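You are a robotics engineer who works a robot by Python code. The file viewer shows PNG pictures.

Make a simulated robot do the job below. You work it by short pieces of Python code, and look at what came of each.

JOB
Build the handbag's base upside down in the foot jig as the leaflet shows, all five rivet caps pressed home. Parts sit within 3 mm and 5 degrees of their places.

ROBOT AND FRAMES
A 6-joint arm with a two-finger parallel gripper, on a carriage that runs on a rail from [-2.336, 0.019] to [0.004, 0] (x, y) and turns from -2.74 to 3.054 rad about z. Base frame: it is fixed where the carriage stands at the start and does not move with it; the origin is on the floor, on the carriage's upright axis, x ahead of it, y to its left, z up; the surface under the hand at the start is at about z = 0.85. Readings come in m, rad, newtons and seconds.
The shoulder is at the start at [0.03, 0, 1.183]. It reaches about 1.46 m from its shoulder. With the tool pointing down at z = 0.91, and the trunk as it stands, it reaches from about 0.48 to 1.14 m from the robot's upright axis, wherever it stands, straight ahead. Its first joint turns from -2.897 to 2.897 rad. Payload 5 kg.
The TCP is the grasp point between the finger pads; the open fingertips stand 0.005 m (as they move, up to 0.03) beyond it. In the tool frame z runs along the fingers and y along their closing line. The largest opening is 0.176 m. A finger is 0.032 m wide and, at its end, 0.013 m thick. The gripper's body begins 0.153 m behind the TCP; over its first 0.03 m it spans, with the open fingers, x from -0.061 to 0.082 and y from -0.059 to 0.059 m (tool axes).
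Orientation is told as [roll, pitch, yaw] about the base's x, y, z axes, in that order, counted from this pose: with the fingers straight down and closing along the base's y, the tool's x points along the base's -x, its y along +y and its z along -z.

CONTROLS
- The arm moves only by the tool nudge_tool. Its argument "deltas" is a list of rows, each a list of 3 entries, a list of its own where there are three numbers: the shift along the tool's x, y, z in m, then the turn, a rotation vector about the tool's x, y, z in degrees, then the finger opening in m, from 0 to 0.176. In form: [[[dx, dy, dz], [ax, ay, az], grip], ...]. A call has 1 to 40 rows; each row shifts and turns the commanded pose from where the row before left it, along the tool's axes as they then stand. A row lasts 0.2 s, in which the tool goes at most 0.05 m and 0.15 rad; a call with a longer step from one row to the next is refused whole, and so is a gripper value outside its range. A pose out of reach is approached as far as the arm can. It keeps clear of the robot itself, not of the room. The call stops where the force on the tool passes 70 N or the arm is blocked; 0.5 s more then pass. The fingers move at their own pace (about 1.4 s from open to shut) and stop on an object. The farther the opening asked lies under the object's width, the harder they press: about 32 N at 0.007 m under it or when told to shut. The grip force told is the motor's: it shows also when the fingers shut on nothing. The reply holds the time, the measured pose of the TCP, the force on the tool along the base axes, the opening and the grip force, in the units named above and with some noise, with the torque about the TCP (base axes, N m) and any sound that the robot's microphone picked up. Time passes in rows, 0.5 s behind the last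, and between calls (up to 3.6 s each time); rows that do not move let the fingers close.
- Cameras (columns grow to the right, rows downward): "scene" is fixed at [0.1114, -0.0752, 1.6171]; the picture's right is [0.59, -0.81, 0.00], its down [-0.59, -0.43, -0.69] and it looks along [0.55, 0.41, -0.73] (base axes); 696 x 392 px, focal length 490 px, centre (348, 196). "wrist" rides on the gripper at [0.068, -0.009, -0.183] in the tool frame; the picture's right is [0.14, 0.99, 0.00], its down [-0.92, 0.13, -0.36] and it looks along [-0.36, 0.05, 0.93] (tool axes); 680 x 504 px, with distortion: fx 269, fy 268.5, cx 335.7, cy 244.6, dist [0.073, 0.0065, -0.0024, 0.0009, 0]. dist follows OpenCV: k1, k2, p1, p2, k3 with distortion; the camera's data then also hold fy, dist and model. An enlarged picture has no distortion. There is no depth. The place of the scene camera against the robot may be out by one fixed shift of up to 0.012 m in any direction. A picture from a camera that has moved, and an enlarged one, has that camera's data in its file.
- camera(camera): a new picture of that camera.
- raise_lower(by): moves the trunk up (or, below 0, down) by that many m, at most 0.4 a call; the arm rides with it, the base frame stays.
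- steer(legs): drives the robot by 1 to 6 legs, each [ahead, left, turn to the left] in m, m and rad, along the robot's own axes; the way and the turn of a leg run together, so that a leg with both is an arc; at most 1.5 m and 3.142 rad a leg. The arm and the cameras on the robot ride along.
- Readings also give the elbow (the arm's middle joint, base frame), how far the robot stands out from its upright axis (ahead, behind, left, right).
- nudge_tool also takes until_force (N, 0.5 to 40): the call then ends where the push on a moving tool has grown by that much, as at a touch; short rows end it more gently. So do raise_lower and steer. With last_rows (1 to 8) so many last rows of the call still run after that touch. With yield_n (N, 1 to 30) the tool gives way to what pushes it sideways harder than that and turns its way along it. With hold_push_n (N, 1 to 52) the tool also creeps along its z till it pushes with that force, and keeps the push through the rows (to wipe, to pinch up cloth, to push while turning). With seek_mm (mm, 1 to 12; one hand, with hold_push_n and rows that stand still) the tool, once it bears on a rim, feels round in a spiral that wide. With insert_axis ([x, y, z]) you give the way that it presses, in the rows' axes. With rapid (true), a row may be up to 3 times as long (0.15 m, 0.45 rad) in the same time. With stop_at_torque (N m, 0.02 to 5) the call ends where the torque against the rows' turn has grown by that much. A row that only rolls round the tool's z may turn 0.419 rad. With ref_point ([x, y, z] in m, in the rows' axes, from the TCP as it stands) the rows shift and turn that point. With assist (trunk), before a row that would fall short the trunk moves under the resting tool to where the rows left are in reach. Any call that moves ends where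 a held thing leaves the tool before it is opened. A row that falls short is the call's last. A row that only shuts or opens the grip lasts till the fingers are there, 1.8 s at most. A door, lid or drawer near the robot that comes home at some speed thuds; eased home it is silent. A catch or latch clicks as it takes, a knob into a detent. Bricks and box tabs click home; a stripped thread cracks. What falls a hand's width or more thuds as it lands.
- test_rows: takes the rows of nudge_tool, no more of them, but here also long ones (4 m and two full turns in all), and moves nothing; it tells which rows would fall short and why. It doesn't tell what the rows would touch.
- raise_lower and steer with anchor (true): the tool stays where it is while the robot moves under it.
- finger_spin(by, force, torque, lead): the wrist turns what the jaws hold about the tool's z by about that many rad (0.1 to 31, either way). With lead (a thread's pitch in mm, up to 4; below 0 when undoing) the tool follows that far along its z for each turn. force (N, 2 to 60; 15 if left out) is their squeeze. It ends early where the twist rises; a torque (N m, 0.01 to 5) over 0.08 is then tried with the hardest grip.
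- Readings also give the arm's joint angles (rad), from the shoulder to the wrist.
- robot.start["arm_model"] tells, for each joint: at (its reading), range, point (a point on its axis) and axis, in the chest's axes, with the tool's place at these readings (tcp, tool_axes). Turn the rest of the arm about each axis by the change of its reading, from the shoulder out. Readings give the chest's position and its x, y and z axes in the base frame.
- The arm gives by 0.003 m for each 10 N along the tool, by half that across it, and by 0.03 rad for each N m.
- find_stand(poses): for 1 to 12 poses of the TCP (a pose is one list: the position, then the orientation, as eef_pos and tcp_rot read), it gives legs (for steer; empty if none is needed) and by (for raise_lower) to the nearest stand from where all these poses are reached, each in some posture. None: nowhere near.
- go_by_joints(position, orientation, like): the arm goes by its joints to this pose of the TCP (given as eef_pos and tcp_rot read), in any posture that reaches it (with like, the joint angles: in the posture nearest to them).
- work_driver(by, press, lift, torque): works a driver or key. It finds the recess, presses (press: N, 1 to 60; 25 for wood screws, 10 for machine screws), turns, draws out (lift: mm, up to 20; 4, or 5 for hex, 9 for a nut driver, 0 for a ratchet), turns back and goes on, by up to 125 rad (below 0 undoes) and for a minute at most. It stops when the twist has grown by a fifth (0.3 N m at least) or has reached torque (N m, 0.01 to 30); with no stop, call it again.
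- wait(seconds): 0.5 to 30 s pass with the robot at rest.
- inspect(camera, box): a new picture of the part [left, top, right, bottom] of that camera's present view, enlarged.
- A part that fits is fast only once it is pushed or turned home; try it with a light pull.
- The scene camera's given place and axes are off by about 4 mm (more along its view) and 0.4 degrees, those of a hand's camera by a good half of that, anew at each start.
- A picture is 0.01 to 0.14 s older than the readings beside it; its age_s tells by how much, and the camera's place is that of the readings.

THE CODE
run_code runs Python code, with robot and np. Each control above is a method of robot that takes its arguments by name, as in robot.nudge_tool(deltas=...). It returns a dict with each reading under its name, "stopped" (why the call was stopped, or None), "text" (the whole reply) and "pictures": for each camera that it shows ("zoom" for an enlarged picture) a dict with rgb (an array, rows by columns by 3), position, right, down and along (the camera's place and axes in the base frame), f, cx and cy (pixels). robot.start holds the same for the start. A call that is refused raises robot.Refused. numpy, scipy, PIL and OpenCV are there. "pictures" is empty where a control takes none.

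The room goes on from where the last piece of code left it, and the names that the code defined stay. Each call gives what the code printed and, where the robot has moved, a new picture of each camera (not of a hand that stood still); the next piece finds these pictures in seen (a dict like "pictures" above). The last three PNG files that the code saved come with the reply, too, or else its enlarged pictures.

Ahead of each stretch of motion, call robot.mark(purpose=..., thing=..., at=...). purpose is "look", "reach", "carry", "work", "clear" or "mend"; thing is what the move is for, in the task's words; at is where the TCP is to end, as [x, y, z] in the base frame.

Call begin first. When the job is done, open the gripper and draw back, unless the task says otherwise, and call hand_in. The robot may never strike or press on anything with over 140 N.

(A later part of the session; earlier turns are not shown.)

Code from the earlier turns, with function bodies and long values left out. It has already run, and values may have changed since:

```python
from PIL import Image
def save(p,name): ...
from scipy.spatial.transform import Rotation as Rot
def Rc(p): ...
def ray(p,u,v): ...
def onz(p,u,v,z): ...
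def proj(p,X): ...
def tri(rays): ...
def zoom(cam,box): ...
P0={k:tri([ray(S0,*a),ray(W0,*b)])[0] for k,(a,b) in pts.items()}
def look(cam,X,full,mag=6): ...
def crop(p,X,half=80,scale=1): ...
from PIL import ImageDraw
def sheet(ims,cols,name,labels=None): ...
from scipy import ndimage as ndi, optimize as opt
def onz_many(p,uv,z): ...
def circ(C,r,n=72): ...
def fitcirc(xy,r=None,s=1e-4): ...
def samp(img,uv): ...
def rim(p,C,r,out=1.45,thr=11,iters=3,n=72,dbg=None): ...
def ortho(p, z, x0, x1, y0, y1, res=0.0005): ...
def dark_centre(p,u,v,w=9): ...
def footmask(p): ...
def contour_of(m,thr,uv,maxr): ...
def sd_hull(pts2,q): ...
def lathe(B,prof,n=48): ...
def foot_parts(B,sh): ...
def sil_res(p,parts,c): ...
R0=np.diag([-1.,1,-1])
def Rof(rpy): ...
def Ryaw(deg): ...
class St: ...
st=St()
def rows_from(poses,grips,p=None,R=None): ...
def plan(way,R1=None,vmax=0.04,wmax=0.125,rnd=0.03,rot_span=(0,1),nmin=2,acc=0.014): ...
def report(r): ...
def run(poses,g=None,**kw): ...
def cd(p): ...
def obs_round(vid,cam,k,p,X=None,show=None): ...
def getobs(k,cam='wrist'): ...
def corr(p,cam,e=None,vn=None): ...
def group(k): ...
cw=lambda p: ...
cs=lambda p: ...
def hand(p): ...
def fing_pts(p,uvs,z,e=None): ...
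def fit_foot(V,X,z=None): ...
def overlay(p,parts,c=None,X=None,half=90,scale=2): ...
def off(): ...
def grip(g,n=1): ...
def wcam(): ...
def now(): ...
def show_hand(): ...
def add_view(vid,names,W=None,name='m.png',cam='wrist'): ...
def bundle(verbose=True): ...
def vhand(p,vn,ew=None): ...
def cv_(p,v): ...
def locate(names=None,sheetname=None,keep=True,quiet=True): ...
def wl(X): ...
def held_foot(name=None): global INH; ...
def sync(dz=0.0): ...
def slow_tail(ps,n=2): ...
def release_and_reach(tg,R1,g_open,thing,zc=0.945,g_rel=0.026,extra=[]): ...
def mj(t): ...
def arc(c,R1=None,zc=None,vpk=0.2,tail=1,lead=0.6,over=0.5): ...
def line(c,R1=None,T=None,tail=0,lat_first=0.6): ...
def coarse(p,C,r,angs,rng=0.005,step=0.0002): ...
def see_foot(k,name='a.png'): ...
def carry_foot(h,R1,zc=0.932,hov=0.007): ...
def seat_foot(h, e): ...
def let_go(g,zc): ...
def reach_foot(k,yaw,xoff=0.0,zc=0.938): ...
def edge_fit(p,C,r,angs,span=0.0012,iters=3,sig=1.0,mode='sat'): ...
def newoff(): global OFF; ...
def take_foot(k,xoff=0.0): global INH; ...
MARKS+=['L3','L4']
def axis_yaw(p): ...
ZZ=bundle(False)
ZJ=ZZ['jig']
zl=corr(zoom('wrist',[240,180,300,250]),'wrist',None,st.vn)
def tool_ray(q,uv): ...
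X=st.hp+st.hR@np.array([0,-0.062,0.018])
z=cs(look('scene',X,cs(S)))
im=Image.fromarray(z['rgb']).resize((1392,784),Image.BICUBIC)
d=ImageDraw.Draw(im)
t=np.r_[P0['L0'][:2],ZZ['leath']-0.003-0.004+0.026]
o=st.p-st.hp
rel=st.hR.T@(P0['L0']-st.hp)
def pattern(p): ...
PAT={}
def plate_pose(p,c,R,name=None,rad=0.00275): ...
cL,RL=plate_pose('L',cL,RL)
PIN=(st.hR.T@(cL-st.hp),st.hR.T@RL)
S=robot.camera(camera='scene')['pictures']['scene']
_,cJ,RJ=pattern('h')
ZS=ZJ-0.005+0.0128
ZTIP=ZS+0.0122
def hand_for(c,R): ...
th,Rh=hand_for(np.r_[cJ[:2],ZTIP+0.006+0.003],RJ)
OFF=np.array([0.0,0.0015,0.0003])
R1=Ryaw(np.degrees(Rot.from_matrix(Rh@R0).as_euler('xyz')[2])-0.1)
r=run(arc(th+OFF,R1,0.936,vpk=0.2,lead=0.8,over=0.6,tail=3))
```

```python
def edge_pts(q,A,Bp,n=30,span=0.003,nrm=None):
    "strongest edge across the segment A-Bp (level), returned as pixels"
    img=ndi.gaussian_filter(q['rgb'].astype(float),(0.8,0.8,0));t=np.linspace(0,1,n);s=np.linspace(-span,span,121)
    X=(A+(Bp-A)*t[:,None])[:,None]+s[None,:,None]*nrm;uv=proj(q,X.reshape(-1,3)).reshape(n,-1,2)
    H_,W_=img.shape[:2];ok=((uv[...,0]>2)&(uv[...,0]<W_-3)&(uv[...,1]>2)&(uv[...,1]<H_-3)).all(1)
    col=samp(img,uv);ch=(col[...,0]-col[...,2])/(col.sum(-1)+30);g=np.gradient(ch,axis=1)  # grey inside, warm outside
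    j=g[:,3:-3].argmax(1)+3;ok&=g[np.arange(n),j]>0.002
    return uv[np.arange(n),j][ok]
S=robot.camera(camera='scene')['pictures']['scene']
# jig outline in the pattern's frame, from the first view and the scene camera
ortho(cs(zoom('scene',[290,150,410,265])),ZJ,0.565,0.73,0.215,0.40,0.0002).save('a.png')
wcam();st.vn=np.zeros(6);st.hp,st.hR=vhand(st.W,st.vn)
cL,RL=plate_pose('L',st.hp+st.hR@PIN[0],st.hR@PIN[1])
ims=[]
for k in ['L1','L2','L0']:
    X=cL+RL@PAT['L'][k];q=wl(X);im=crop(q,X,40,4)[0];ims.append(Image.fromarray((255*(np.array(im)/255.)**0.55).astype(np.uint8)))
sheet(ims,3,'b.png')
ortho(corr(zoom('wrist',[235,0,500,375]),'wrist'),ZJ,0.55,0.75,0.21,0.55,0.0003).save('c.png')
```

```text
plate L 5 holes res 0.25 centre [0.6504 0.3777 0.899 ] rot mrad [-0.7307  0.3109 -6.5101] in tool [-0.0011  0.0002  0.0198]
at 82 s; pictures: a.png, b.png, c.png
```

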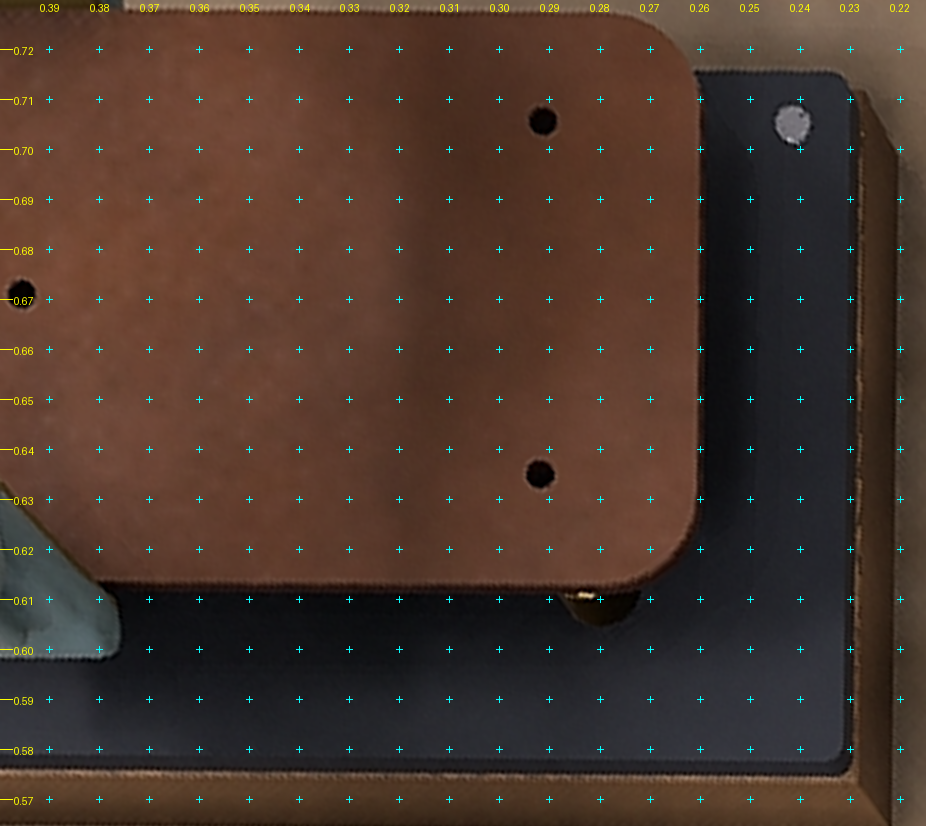

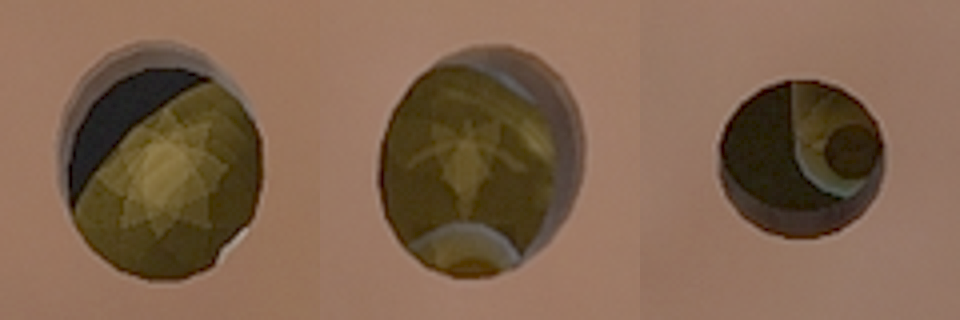

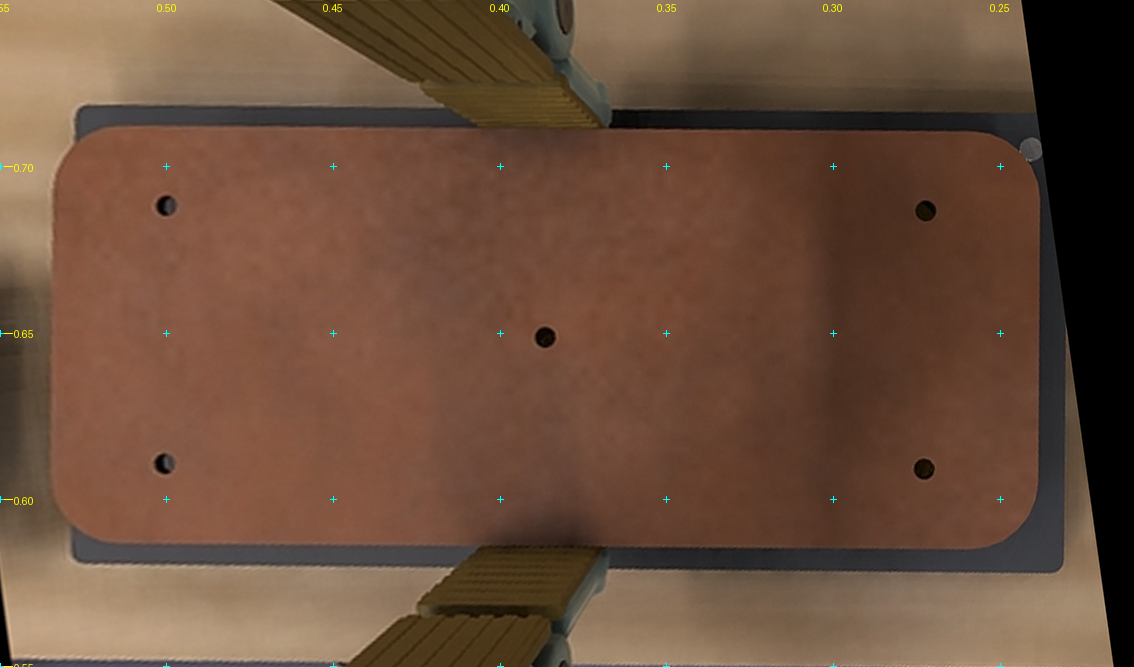

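```python
JA,JB=0.069,0.149
def jigP(u,v): return cJ+RJ@np.array([u,v,0])
SEG=[('x',1,(-0.125,-0.07)),('x',1,(-0.07,-0.02)),('x',1,(0.06,0.135)),('x',-1,(-0.14,-0.085)),('x',-1,(-0.085,-0.02)),('x',-1,(0.06,0.135)),('y',-1,(-0.06,-0.02)),('y',1,(0.056,0.063)),('y',1,(-0.063,-0.056))]
def locate_held(p,name='b.png',use_scene=True):
    global PIN
    W=wcam();st.vn=np.zeros(6);st.hp,st.hR=vhand(W,st.vn)
    c,R=plate_pose(p,st.hp+st.hR@PIN[0],st.hR@PIN[1]);PIN=(st.hR.T@(c-st.hp),st.hR.T@R)
    E=[]
    for ax,s,(a,b) in SEG:
        A,Bp=(jigP(s*JA,a),jigP(s*JA,b)) if ax=='x' else (jigP(a,s*JB),jigP(b,s*JB));nrm=RJ@np.array([s,0,0.] if ax=='x' else [0,s,0.])
        u,v=proj(corr(W,'wrist'),(A+Bp)/2)
        if not(3<v<355+0.1*u-20): continue
        raw=look('wrist',(A+Bp)/2,corr(W,'wrist'),mag=4);uv=edge_pts(corr(raw,'wrist'),A,Bp,n=14 if abs(b-a)>0.02 else 4,span=0.004,nrm=nrm)
        if len(uv): E.append((cd(raw),uv,nrm,JA if ax=='x' else JB,ax,s))
    SO=[]
    if use_scene:
        S=robot.camera(camera='scene')['pictures']['scene']
        for k,m in PAT[p].items():
            X=c+R@m;q=cs(look('scene',X,cs(S)))
            try:
                X=coarse(q,X,0.00275,np.radians(np.arange(0,360,10)),rng=0.005,step=0.0004);C,r,res,U=rim(q,X,0.00275,out=1.9)
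                if res<0.08e-3 and abs(r/0.00275-1)<0.1 and len(U)>50: SO.append((q,m,proj(q,C),k))
            except Exception: pass
    def rs(v,split=False):
        o=[v[:3]/0.0015,v[3:6]/0.0015,v[6:8]/0.0003];oe=[];os_=[]
        for raw,uv,nrm,half,ax,s in E: oe.append(((onz_many(corr(raw,'wrist',None,v[:6]),uv,ZJ)-cJ)@nrm-half-v[6+(ax=='y')])/0.00015)
        hp,hR=vhand(W,v[:6])
        for q,m,uv,k in SO: os_.append((proj(q,hp+hR@(PIN[0]+PIN[1]@m))-uv)/0.4)
        return (oe,os_) if split else np.concatenate(o+oe+os_)
    o=opt.least_squares(rs,np.zeros(8),x_scale=1e-3,loss='soft_l1');o=opt.least_squares(rs,o.x,x_scale=1e-3,loss='cauchy',f_scale=1.5);oe,os_=rs(o.x,True)
    st.vn=o.x[:6];st.hp,st.hR=vhand(W,st.vn);c=st.hp+st.hR@PIN[0];R=st.hR@PIN[1]
    print('   edges',[(e[4],e[5],len(x),round(float(np.median(x))*0.15,2)) for e,x in zip(E,oe)],'size',o.x[6:]*1e3,'scene',[(s[3],np.round(x*0.4,1)) for s,x in zip(SO,os_)])
    print('   hand',st.hp,'cmd-true',(st.p-st.hp)*1e3,'| plate-jig mm',(c-cJ)*1e3,'rot mrad',Rot.from_matrix(R@RJ.T).as_rotvec()*1e3)
    ims=[]
    for k,hk in ((p+'1','h3'),(p+'2','h4'),(p+'0','h0'),(p+'3','h1'),(p+'4','h2')):
        X=c+R@PAT[p][k];q=wl(X);q['rgb']=(255*(q['rgb']/255.)**0.6).astype(np.uint8)
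        ims.append(overlay(q,[circ(X,0.00275),circ(np.r_[P0[hk][:2],ZTIP-0.0015],0.0019),circ(np.r_[P0[hk][:2],ZTIP],0.001)],X=X,half=45,scale=3))
    sheet(ims,5,name);return c,R
cL,RL=locate_held('L')
```

```text
plate L 5 holes res 0.24 centre [0.6504 0.3777 0.899 ] rot mrad [-0.7285  0.3525 -6.5081] in tool [-0.0011  0.0002  0.0198]
   edges [('x', 1, 14, 0.02), ('x', 1, 14, -0.02), ('x', 1, 14, -0.0), ('x', -1, 14, 0.02), ('x', -1, 14, 0.01), ('x', -1, 14, -0.01), ('y', -1, 14, 0.0), ('y', 1, 3, -0.08), ('y', 1, 3, -0.02)] size [-0.1074 -0.0018] scene [('L0', array([-0. , -0.1])), ('L1', array([-0.1,  0. ])), ('L2', array([0.3, 0.1]))]
   hand [0.6503 0.3766 0.9192] cmd-true [-2.0022  3.4421  0.7928] | plate-jig mm [ 2.0015 -1.9288 28.5202] rot mrad [1.3892 0.0821 2.5886]
at 82 s; pictures: b.png
```

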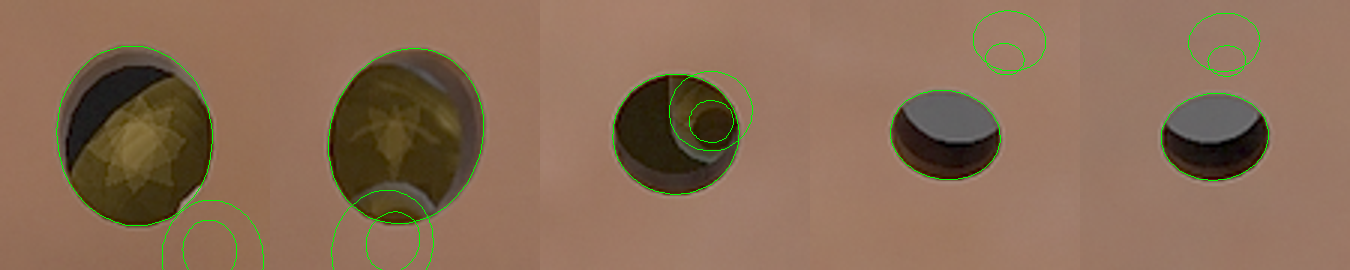

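```python
def plate_step(c,R,z_top,T=0.8,tail=1,gain=1.0,tilt=False,**kw):
    e=np.r_[(cJ-c)[:2]*gain,z_top-c[2]];rv=Rot.from_matrix(RJ@R.T).as_rotvec()
    if not tilt: rv[:2]=0
    return run(line(st.p+e,Rot.from_rotvec(rv).as_matrix()@st.R,T=T,tail=tail),**kw)
r=plate_step(cL,RL,ZTIP+0.003+0.0017,until_force=3)
cL,RL=locate_held('L')
```

```text
t 83.0 pos [0.6463 0.3806 0.9157] rot [0.003, 0.004, 1.558] cmd [0.6463 0.382  0.9162] F [-0.2, 0.2, -1.2] T [-0.04, 0.01, 0.0] gap 0.1099 gf 18.7 stop None
   plate L 5 holes res 0.22 centre [0.6479 0.3797 0.8948] rot mrad [ -0.3932  -0.1798 -16.255 ] in tool [-0.0011  0.0002  0.0199]
   edges [('x', 1, 14, 0.02), ('x', 1, 14, 0.03), ('x', 1, 14, -0.02), ('x', -1, 14, 0.02), ('x', -1, 14, 0.01), ('x', -1, 14, -0.04), ('y', -1, 5, -0.04), ('y', 1, 4, -0.01), ('y', 1, 3, 0.01)] size [-0.0865  0.0519] scene [('L0', array([ 0.1, -0.1])), ('L1', array([-0. ,  0.1])), ('L2', array([0.3, 0.2]))]
   hand [0.6473 0.379  0.9154] cmd-true [-1.0177  2.9625  0.7402] | plate-jig mm [-0.9706  0.4781 24.7394] rot mrad [ 1.5437 -0.1408 -6.6579]
at 83 s; pictures: scene, wrist, b.png
```

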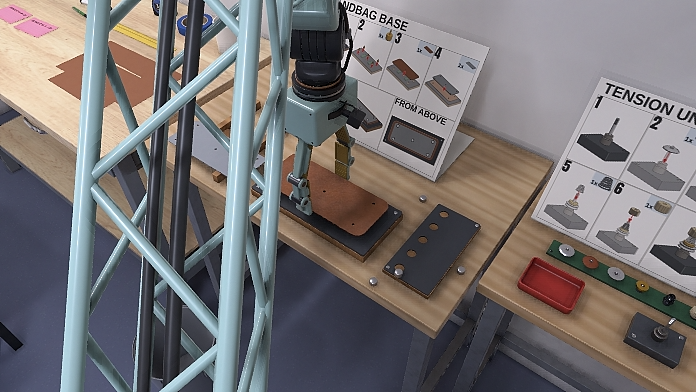

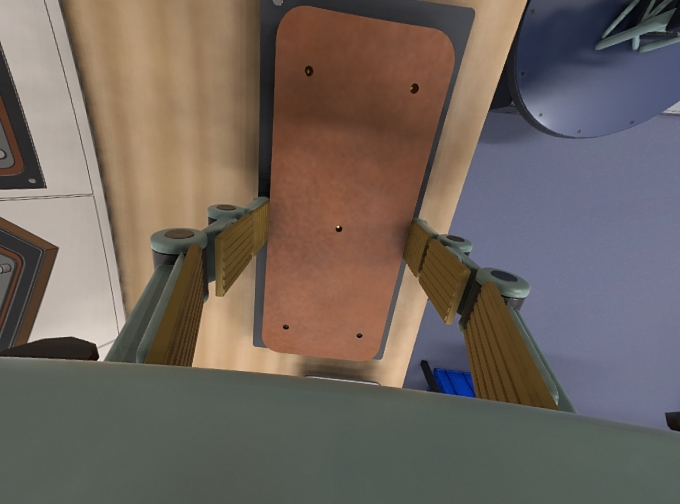

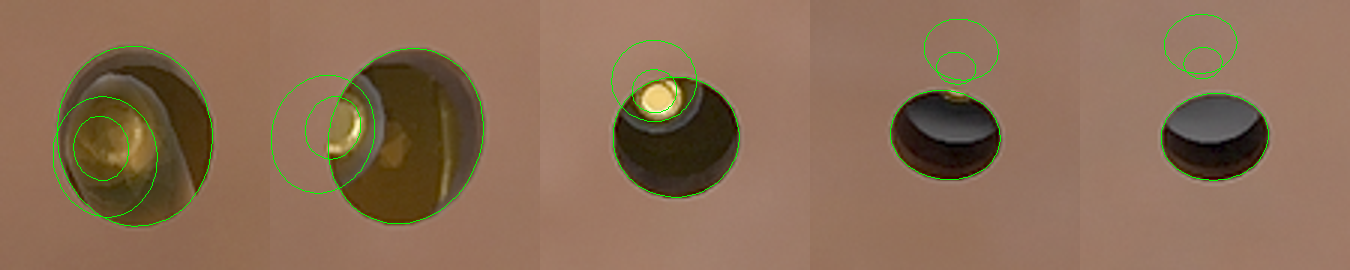

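```python
e=np.r_[(cJ-cL)[:2]*0.75,-0.0007]
r=run(line(st.p+e,Rot.from_rotvec([0,0,0.005]).as_matrix()@st.R,T=0.4,tail=1),until_force=3)
cL,RL=locate_held('L')
```

```text
t 83.8 pos [0.6464 0.3807 0.9154] rot [0.002, 0.004, 1.566] cmd [0.647  0.3816 0.9155] F [0.3, -0.3, -0.8] T [0.01, -0.01, 0.0] gap 0.1099 gf 19.2 stop None
   plate L 5 holes res 0.28 centre [0.6471 0.3801 0.8956] rot mrad [ 0.8215  0.7443 -6.4292] in tool [-0.0011  0.0002  0.0199]
   edges [('x', 1, 14, 0.03), ('x', 1, 14, 0.0), ('x', 1, 14, -0.01), ('x', -1, 14, 0.0), ('x', -1, 14, -0.0), ('x', -1, 14, -0.01), ('y', -1, 6, -0.01), ('y', 1, 4, 0.0), ('y', 1, 3, 0.01)] size [-0.089   0.0803] scene [('L0', array([ 0.1, -0.1])), ('L1', array([0. , 0.1])), ('L2', array([0.3, 0.2]))]
   hand [0.6475 0.3791 0.9152] cmd-true [-0.4796  2.55    0.2717] | plate-jig mm [-0.8057  0.5236 24.5098] rot mrad [1.4982 0.432  2.4956]
at 84 s; pictures: scene, wrist, b.png
```

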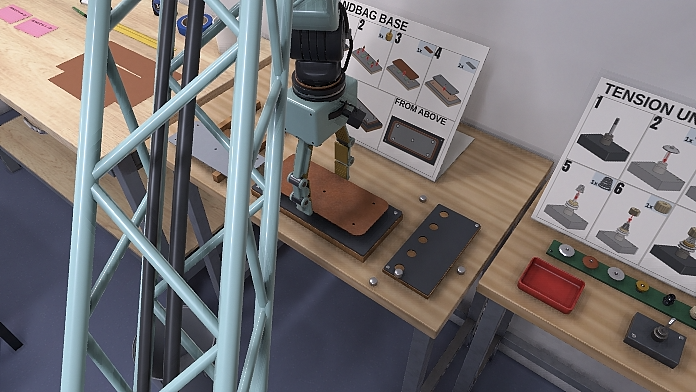

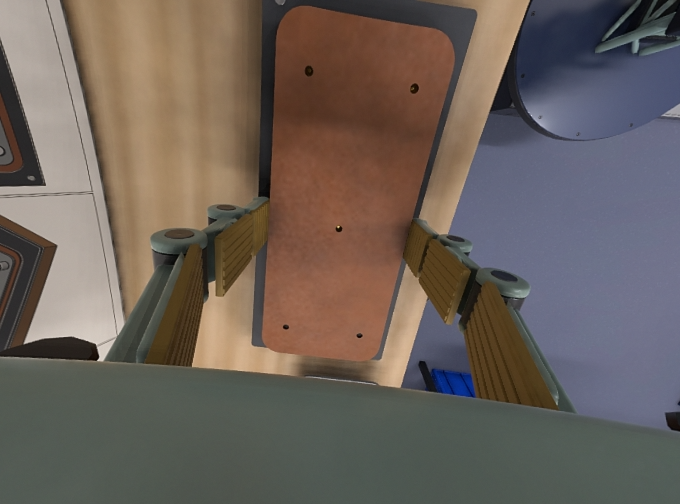

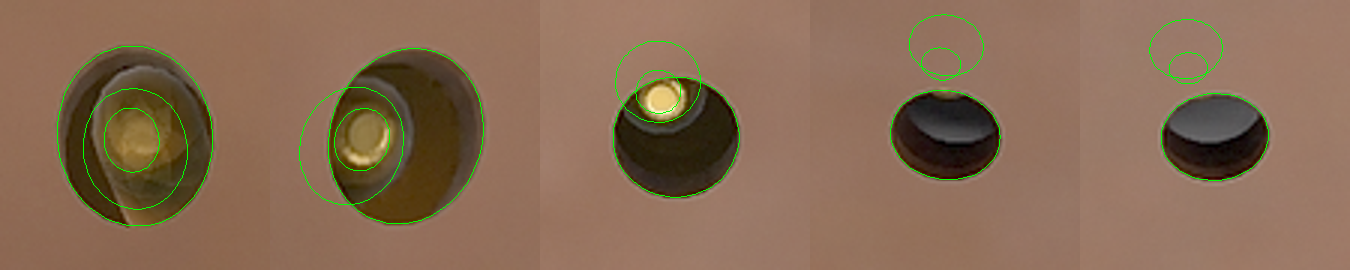

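```python
p0=st.p.copy();l=np.array([0.0003,-0.0002,0])
zs=[0.001,0.0025,0.004,0.006,0.0085,0.011,0.013,0.0145]
r=run([(p0+l-[0,0,z],st.R) for z in zs],until_force=5)
cL,RL=locate_held('L')
save(zoom('scene',[290,165,410,255]),'a.png')
```

```text
t 86.1 pos [0.6455 0.3806 0.9018] rot [0.002, 0.004, 1.565] cmd [0.6473 0.3814 0.901 ] F [0.0, 0.6, 0.2] T [-0.02, 0.0, -0.02] gap 0.1099 gf 18.9 stop stopped in row 8: the force on the tool changed by as much as was asked; the commanded pose now lies on the row's line, as far along as the tool got
    ["stopped in row 8: the force on the tool changed by as much as was asked; the commanded pose now lies on the row's line, as far along as the tool got"]
Traceback (most recent call last):
  File "code56", line 5, in <module>
    cL,RL=locate_held('L')
          ~~~~~~~~~~~^^^^^
  File "code53", line 8, in locate_held
    c,R=plate_pose(p,st.hp+st.hR@PIN[0],st.hR@PIN[1]);PIN=(st.hR.T@(c-st.hp),st.hR.T@R)
        ~~~~~~~~~~^^^^^^^^^^^^^^^^^^^^^^^^^^^^^^^^^^^
  File "code51", line 22, in plate_pose
    print('   plate',p,len(got),'holes res',np.abs(o.fun[:-6]).max().round(2),'centre',c,'rot mrad',Rot.from_matrix(R).as_rotvec()*1e3,'in tool',st.hR.T@(c-st.hp))
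                                            ~~~~~~~~~~~~~~~~~~~~~~^^
ValueError: zero-size array to reduction operation maximum which has no identity
at 86 s; pictures: scene, wrist, 591_zoom.png, 592_zoom.png, 593_zoom.png
```

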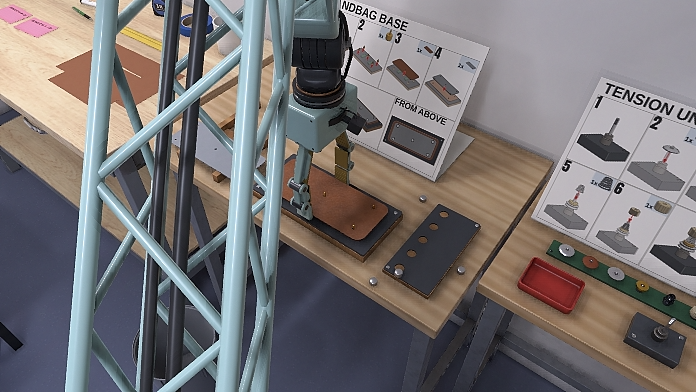

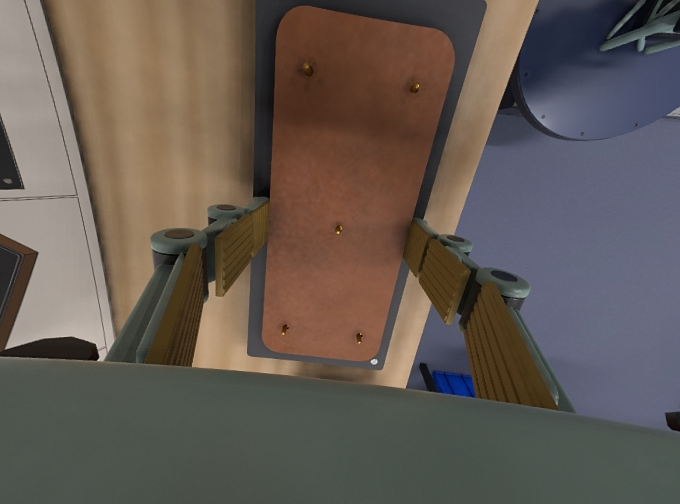

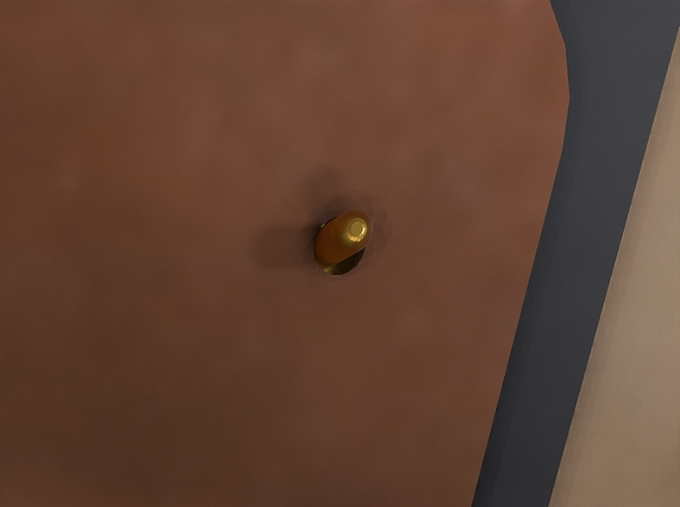

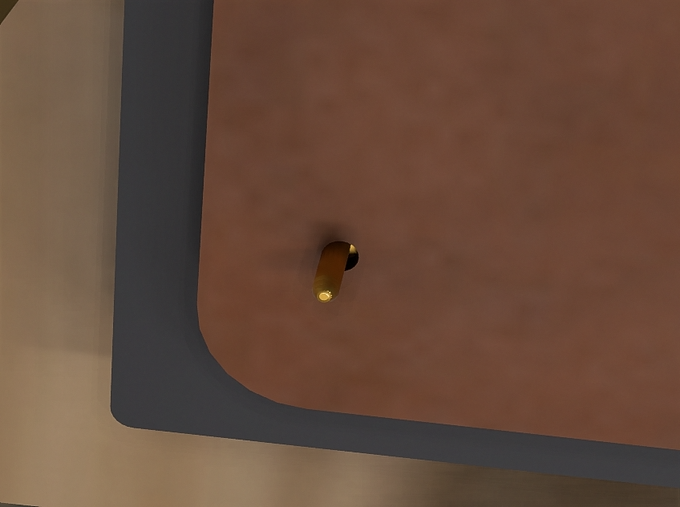

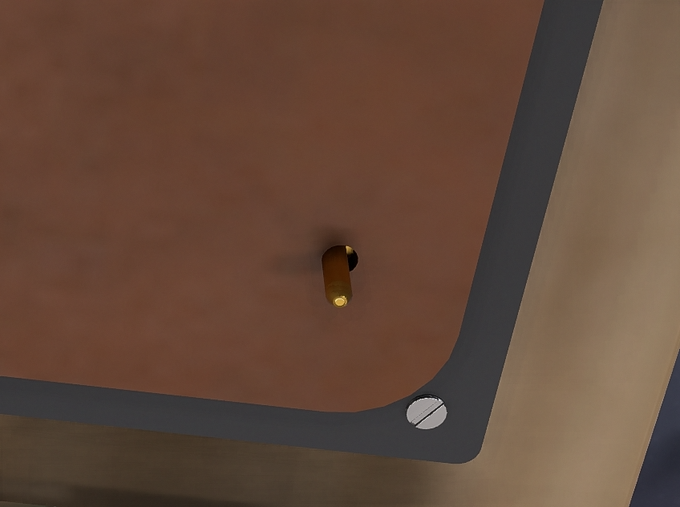

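```python
st.p=np.array([0.6473,0.3814,0.9018]);OFF=np.array([-0.0003,0.0022,0.0003]);st.thing='leather panel'
let_go(0.119,0.935);st.thing='stiffener board'
PAT['B'],cB,RB=pattern('B');ZB=ZZ['board']
t=np.r_[cB[:2],0.916];R1=Ryaw(90+axis_yaw('B'))
robot.mark(purpose='reach',thing='grey board',at=[float(x) for x in np.r_[t[:2],0.8955]])
ps=arc(t+OFF,R1,0.935,vpk=0.22,lead=0.7,over=0.9,tail=2)
gs=[0.119]*6;gs+=[0.105]*(len(ps)-len(gs))
r=run(ps,gs);locate(keep=False)
S=robot.camera(camera='scene')['pictures']['scene']
zl=corr(zoom('wrist',[250,180,310,250]),'wrist',None,st.vn);zr=corr(zoom('wrist',[380,200,440,270]),'wrist',None,st.vn)
Image.fromarray(np.hstack([zl['rgb'],zr['rgb']])).save('b.png')
save(zoom('scene',[245,145,410,265]),'a.png')
```

```text
t 86.8 pos [0.6455 0.3805 0.9017] rot [0.002, 0.002, 1.565] cmd [0.6473 0.3814 0.9018] F [0.7, -0.2, 0.5] T [0.0, 0.01, 0.02] gap 0.1189 gf 0.1 stop None
    ['mean force: [-0.19, -0.25, -0.28]']
t 90.5 pos [0.6171 0.6803 0.9159] rot [0.002, 0.004, 1.565] cmd [0.6195 0.6823 0.9163] F [0.1, -0.2, 0.0] T [0.01, -0.02, 0.0] gap 0.1047 gf 0.1 stop None
    ['mean force: [0.03, 0.36, -0.05]']
   view 36 ['B0', 'B1', 'B2', 'B3', 'B4'] res 0.56 hand [0.6188 0.6788 0.9154] [0.0012 0.0044 1.5659] cmd-true mm [0.7326 3.5454 0.8605] given-true [0.2133 0.3014 0.0913]
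at 90 s; pictures: scene, wrist, b.png, a.png
```

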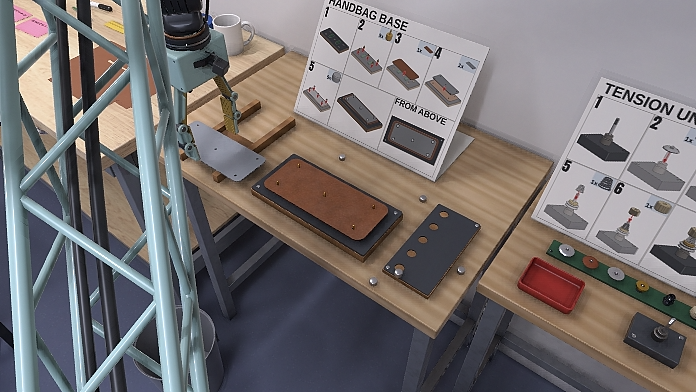

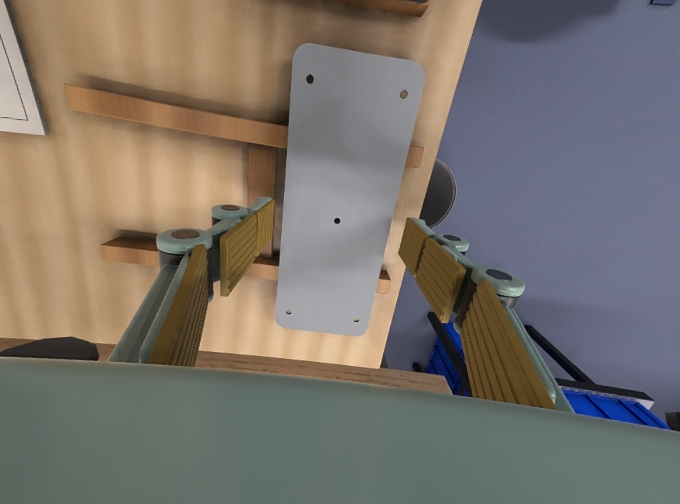

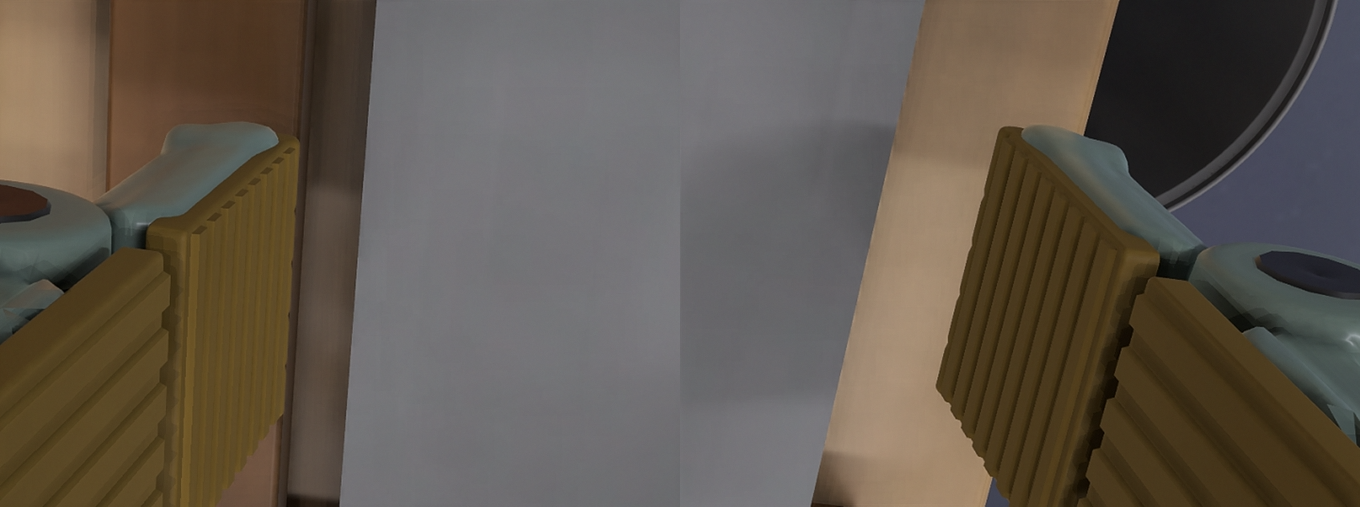

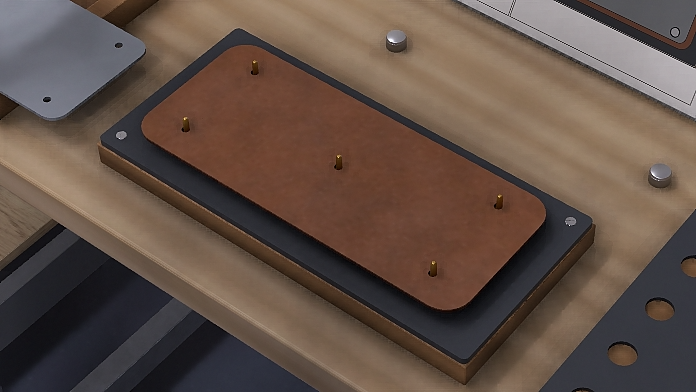

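```python
for zt in (0.022,0.025,0.028):
    pp=[(lambda o,d:o+d*(zt-o[2])/d[2])(*tool_ray(q,uv)) for q,uv in ((zl,(299,140)),(zl,(283,411)),(zr,(319,131)),(zr,(256,388)))]
    print(zt,np.array(pp)[:,:2].ravel(),'gap',pp[2][1]-pp[0][1],pp[3][1]-pp[1][1])
X=st.hp+st.hR@np.array([0,-0.052,0.024]);z=cs(look('scene',X,cs(S)));im=Image.fromarray(z['rgb']).resize((1392,784),Image.BICUBIC);d=ImageDraw.Draw(im)
for zz,col in ((0.022,(0,255,0)),(0.026,(255,0,0)),(0.030,(0,255,255))):
    pp=[(lambda o,d:o+d*(zz-o[2])/d[2])(*tool_ray(zl,uv)) for uv in ((299,140),(283,411))]
    a=proj(z,np.array([st.hp+st.hR@x for x in pp]))*2+0.5;d.line([tuple(a[0]),tuple(a[1])],fill=col)
im.crop((400,150,1000,600)).resize((1200,900),Image.BICUBIC).save('a.png')
ims=[]
for k in ['h0','h1','h2','h3','h4']:
    X=np.r_[P0[k][:2],ZS+0.003];q=cs(look('scene',X,cs(S)))
    ims.append(overlay(q,[foot_parts(np.r_[P0[k][:2],ZJ-0.005],[0.0078,0.0128,0.0019,0.0122])[1],circ(X,0.00275)],X=X+[0,0,0.003],half=26,scale=5))
sheet(ims,5,'b.png')
```

```text
0.022 [ 0.0147 -0.0517 -0.016  -0.0517  0.0143  0.0517 -0.0164  0.0518] gap 0.10342204334312514 0.1034600439646629
0.025 [ 0.0139 -0.0523 -0.0172 -0.0523  0.0135  0.0527 -0.0176  0.0527] gap 0.10493918782876367 0.10497774589851608
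0.028 [ 0.0132 -0.0529 -0.0184 -0.0529  0.0128  0.0536 -0.0188  0.0536] gap 0.1064563323144022 0.10649544783236926
at 90 s; pictures: a.png, b.png
```

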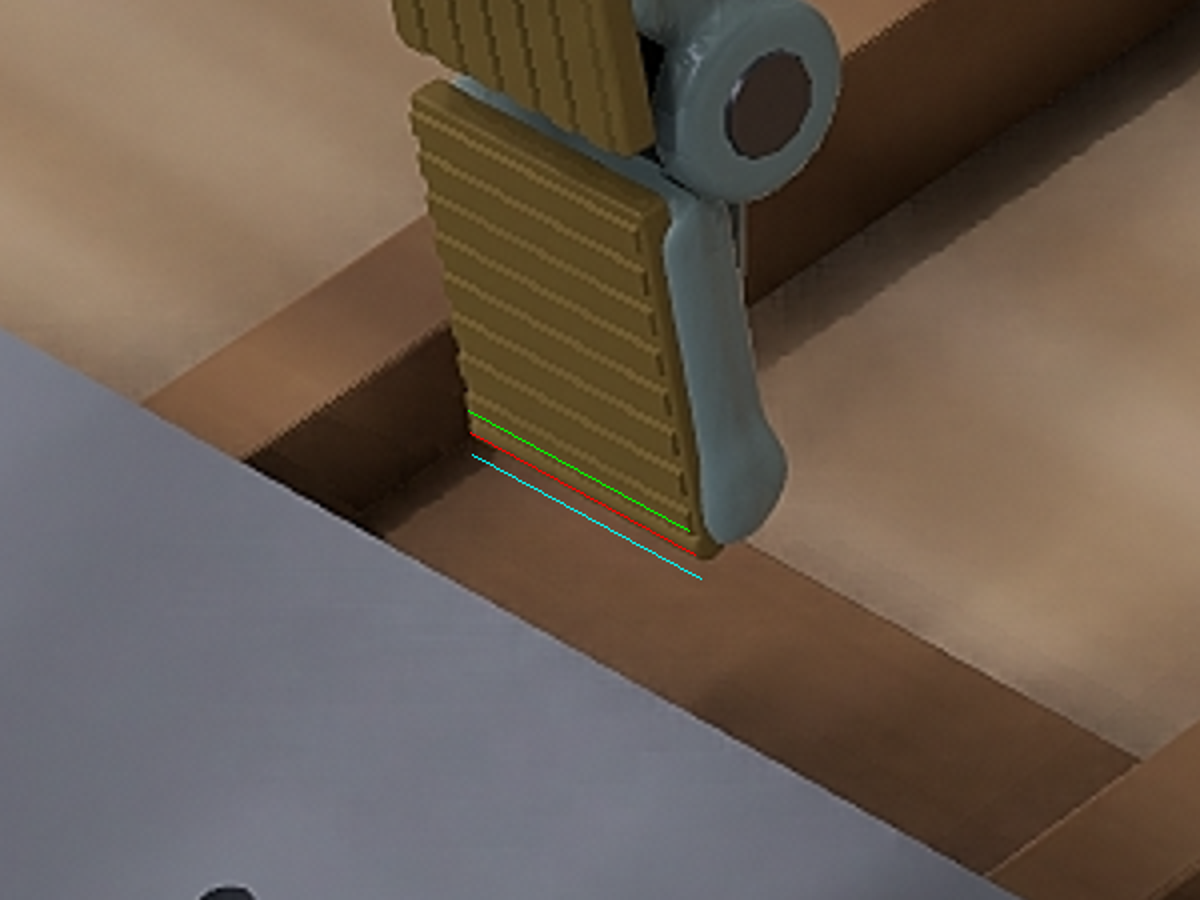

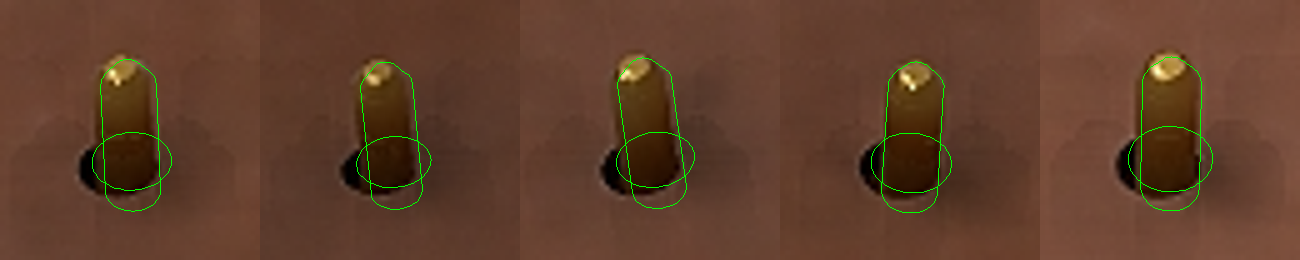

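```python
t=np.r_[cB[:2],0.8948];o=st.p-st.hp;o=0.7*o+0.3*OFF
r=run(line(t+o,tail=1),0.105,until_force=8);assert not r['stopped']
locate(keep=False);rel=st.hR.T@(cB-st.hp);print('B0 in tool',rel)
assert abs(rel[1])<0.002 and abs(rel[2]-0.0224)<0.0009
r=grip(0.0875)
wcam();st.hp,st.hR=vhand(st.W,st.vn)
cB,RB=plate_pose('B',cB,RB);PIN=(st.hR.T@(cB-st.hp),st.hR.T@RB)
save(zoom('scene',[165,105,285,185]),'a.png')
```

```text
t 92.0 pos [0.6194 0.6834 0.8963] rot [0.002, 0.004, 1.565] cmd [0.6202 0.6832 0.8955] F [-0.3, -0.1, -0.7] T [-0.01, 0.05, -0.01] gap 0.1047 gf 0.1 stop None
   view 37 ['B0', 'B1', 'B2', 'B3', 'B4'] res 0.81 hand [0.6199 0.681  0.8963] [0.0027 0.0049 1.5659] cmd-true mm [ 0.3245  2.1924 -0.8377] given-true [ 0.3546  0.3683 -0.0665]
B0 in tool [0.0008 0.     0.0239]
Traceback (most recent call last):
  File "code59", line 5, in <module>
    assert abs(rel[1])<0.002 and abs(rel[2]-0.0224)<0.0009
           ^^^^^^^^^^^^^^^^^^^^^^^^^^^^^^^^^^^^^^^^^^^^^^^
AssertionError
at 92 s; pictures: scene, wrist, 618_zoom.png, 619_zoom.png, 620_zoom.png
```

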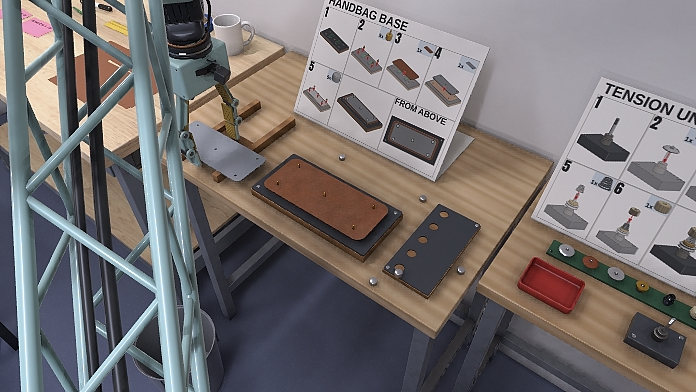

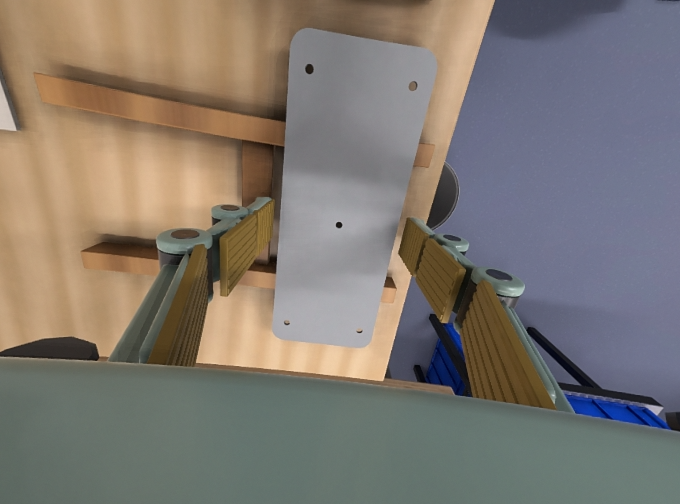

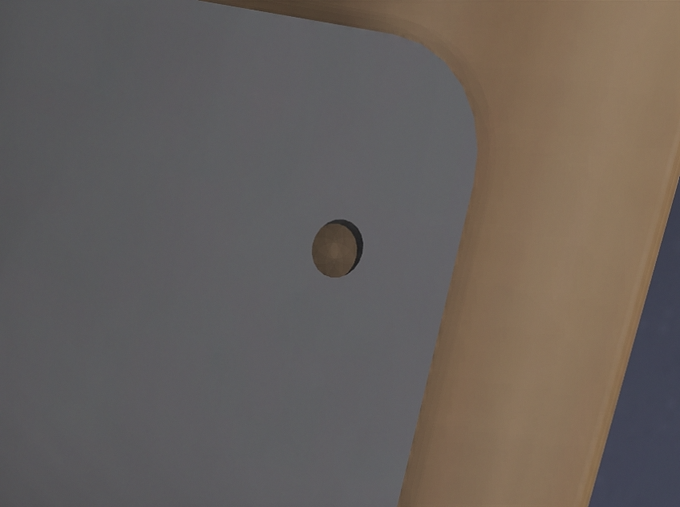

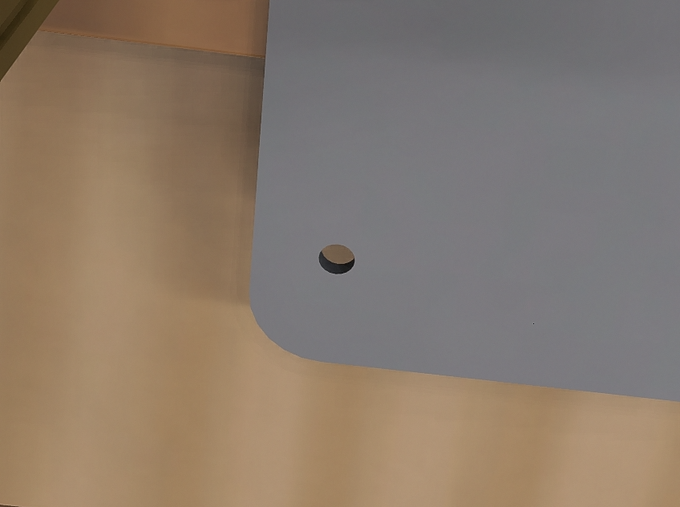

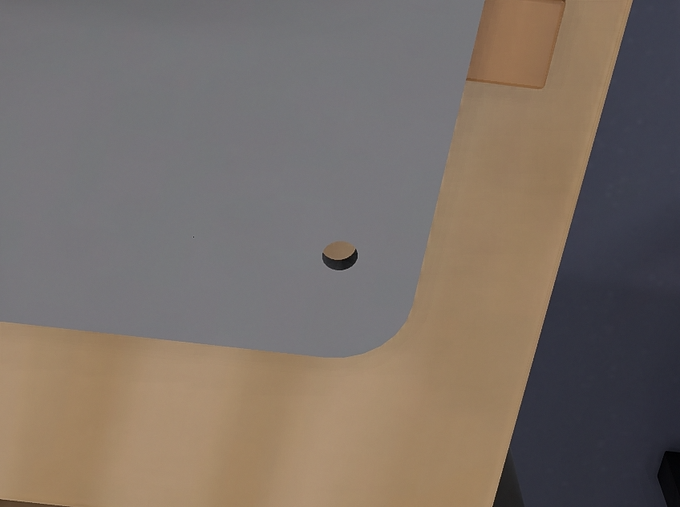

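```python
pz=st.p-[0,0,0.0012]
r=run([(pz,st.R),(pz,st.R)],[0.105,0.105])
r=grip(0.0875)
locate(keep=False)
cB,RB=plate_pose('B',cB,RB);PIN=(st.hR.T@(cB-st.hp),st.hR.T@RB)
save(zoom('scene',[165,105,285,185]),'a.png')
```

```text
t 92.4 pos [0.6192 0.682  0.8941] rot [0.002, 0.004, 1.565] cmd [0.6202 0.6832 0.8943] F [0.0, 0.3, -1.0] T [-0.01, 0.0, -0.04] gap 0.1047 gf 0.0 stop None
t 93.3 pos [0.619  0.682  0.8943] rot [0.004, 0.002, 1.565] cmd [0.6202 0.6832 0.8943] F [0.0, 0.7, 0.3] T [-0.03, 0.02, -0.06] gap 0.0936 gf 21.4 stop None
    ['mean force: [-0.08, 0.13, 0.08]']
   view 38 ['B0', 'B1', 'B2', 'B3', 'B4'] res 0.62 hand [0.62   0.68   0.8942] [0.0024 0.0027 1.5649] cmd-true mm [0.1898 3.1951 0.0809] given-true [ 0.3112 -0.5094 -0.3332]
   plate B 5 holes res 0.49 centre [0.6198 0.6801 0.8724] rot mrad [ 0.6801  0.7331 -6.7035] in tool [-0.0001  0.0002  0.0218]
at 93 s; pictures: scene, wrist, a.png
```

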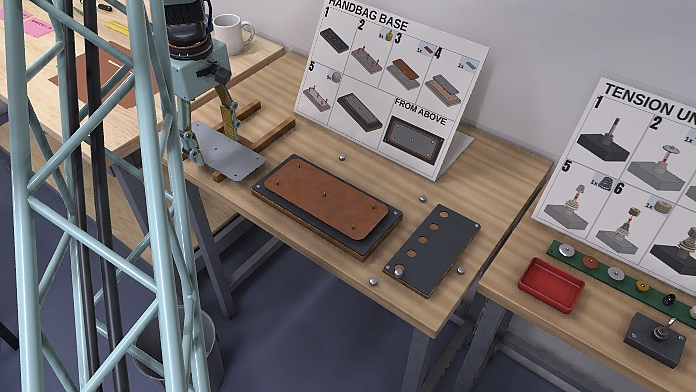

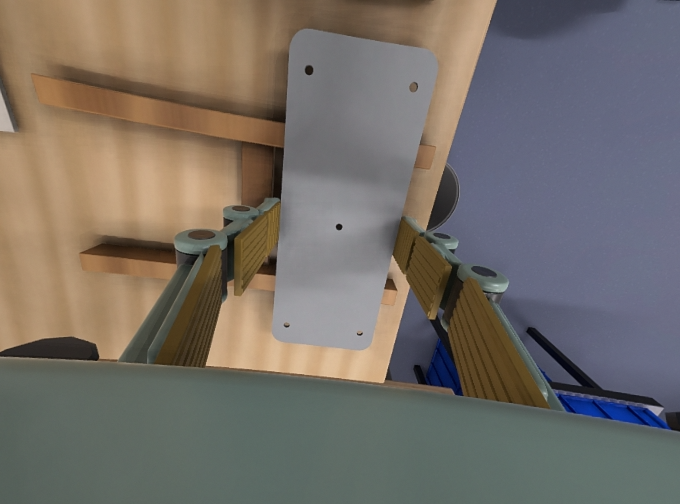

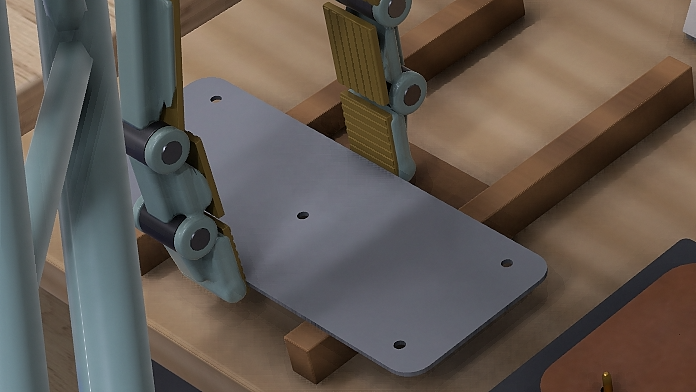

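```python
th,Rh=hand_for(np.r_[cJ[:2],ZTIP+0.006+0.0025],RJ);print(th,Rot.from_matrix(Rh@R0).as_euler('xyz'))
OFF=np.array([-0.001,0.0029,0.0005])
robot.mark(purpose='carry',thing='grey board',at=[float(x) for x in th-[0,0,0.012]])
R1=Ryaw(np.degrees(Rot.from_matrix(Rh@R0).as_euler('xyz')[2]-0.002))
r=run(arc(th+OFF,R1,0.937,vpk=0.2,lead=0.8,over=0.6,tail=3))
cB,RB=locate_held('B')
```

```text
[0.6483 0.3796 0.9212] [0.0016 0.0034 1.5623]
t 97.8 pos [0.6468 0.3832 0.9208] rot [0.004, 0.002, 1.565] cmd [0.6473 0.3825 0.9217] F [0.1, 0.4, -0.1] T [0.01, -0.01, 0.0] gap 0.0936 gf 21.7 stop None
    ['mean force: [0.01, -0.07, -0.41]']
   plate B 5 holes res 0.49 centre [0.6475 0.3816 0.8992] rot mrad [-0.5081 -0.316  -5.4892] in tool [-0.0001  0.0002  0.0218]
   edges [('x', 1, 14, 0.03), ('x', 1, 14, -0.01), ('x', 1, 14, -0.01), ('x', -1, 14, 0.03), ('x', -1, 14, 0.01), ('x', -1, 14, -0.01), ('y', 1, 4, 0.0), ('y', 1, 4, 0.01)] size [-0.1117  0.1543] scene [('B0', array([ 0. , -0.3])), ('B1', array([-0.1,  0.1])), ('B2', array([0.1, 0.3]))]
   hand [0.6473 0.381  0.9219] cmd-true [-0.0471  1.4201 -0.2135] | plate-jig mm [-0.9555  1.533  29.2066] rot mrad [2.1594 0.093  3.51  ]
at 98 s; pictures: scene, wrist, b.png
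```

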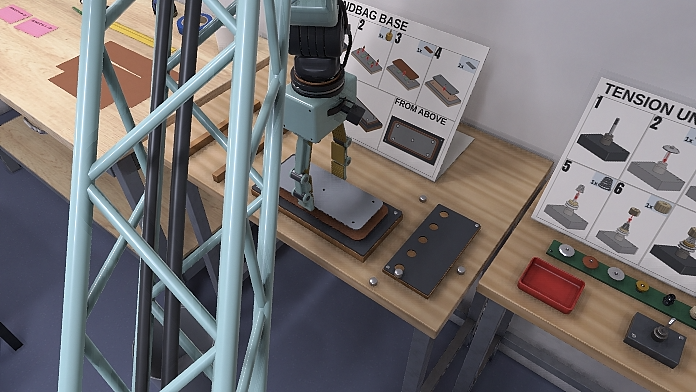

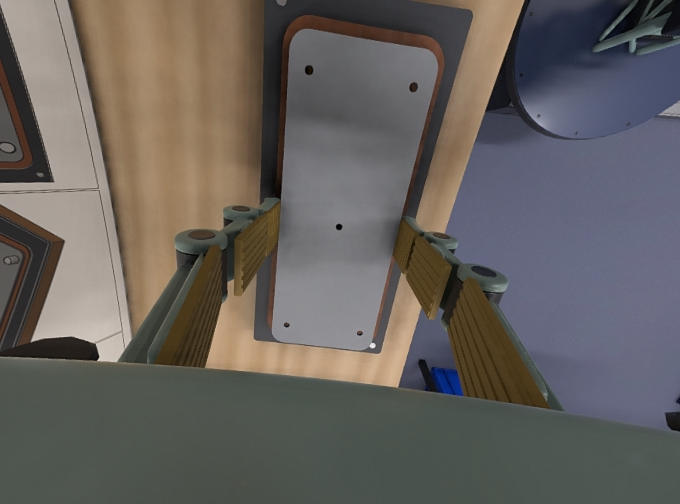

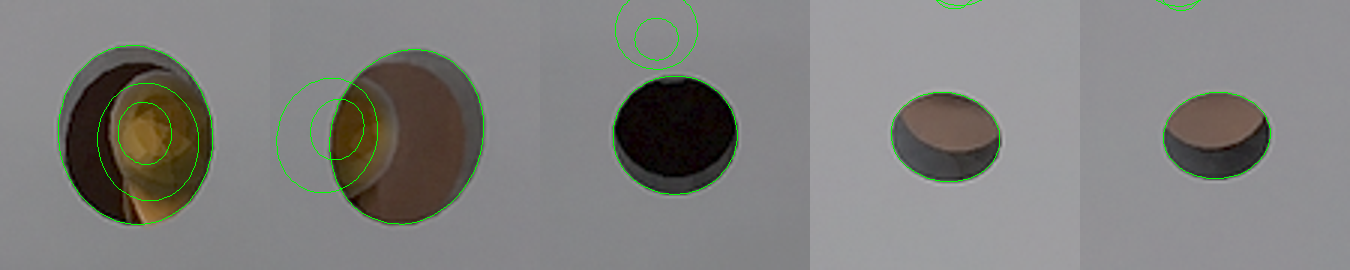

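```python
e=np.r_[0.0002,-0.0006,(ZTIP+0.0025+0.0017)-cB[2]+0.0004]
r=run(line(st.p+e,T=0.8,tail=1),until_force=3)
cB,RB=locate_held('B')
```

```text
t 99.0 pos [0.6459 0.3813 0.9183] rot [0.002, 0.002, 1.565] cmd [0.6475 0.3819 0.917 ] F [-0.2, 0.1, 0.5] T [0.0, -0.01, 0.03] gap 0.0936 gf 21.3 stop None
   plate B 5 holes res 0.49 centre [0.6473 0.3797 0.8957] rot mrad [ 1.1584 -0.1235 -5.503 ] in tool [-0.0001  0.0002  0.0218]
   edges [('x', 1, 14, 0.01), ('x', 1, 14, -0.01), ('x', 1, 14, -0.01), ('x', -1, 14, 0.04), ('x', -1, 14, -0.02), ('x', -1, 14, -0.01), ('y', -1, 6, -0.01), ('y', 1, 4, 0.03), ('y', 1, 4, -0.01)] size [-0.1016  0.0617] scene [('B0', array([ 0.1, -0.2])), ('B1', array([-0. ,  0.2])), ('B2', array([0.2, 0.2]))]
   hand [0.6473 0.3795 0.9178] cmd-true [ 0.1191  2.3208 -0.7383] | plate-jig mm [-0.9417  0.0183 25.1299] rot mrad [1.7316 1.0786 3.5712]
at 99 s; pictures: scene, wrist, b.png
```

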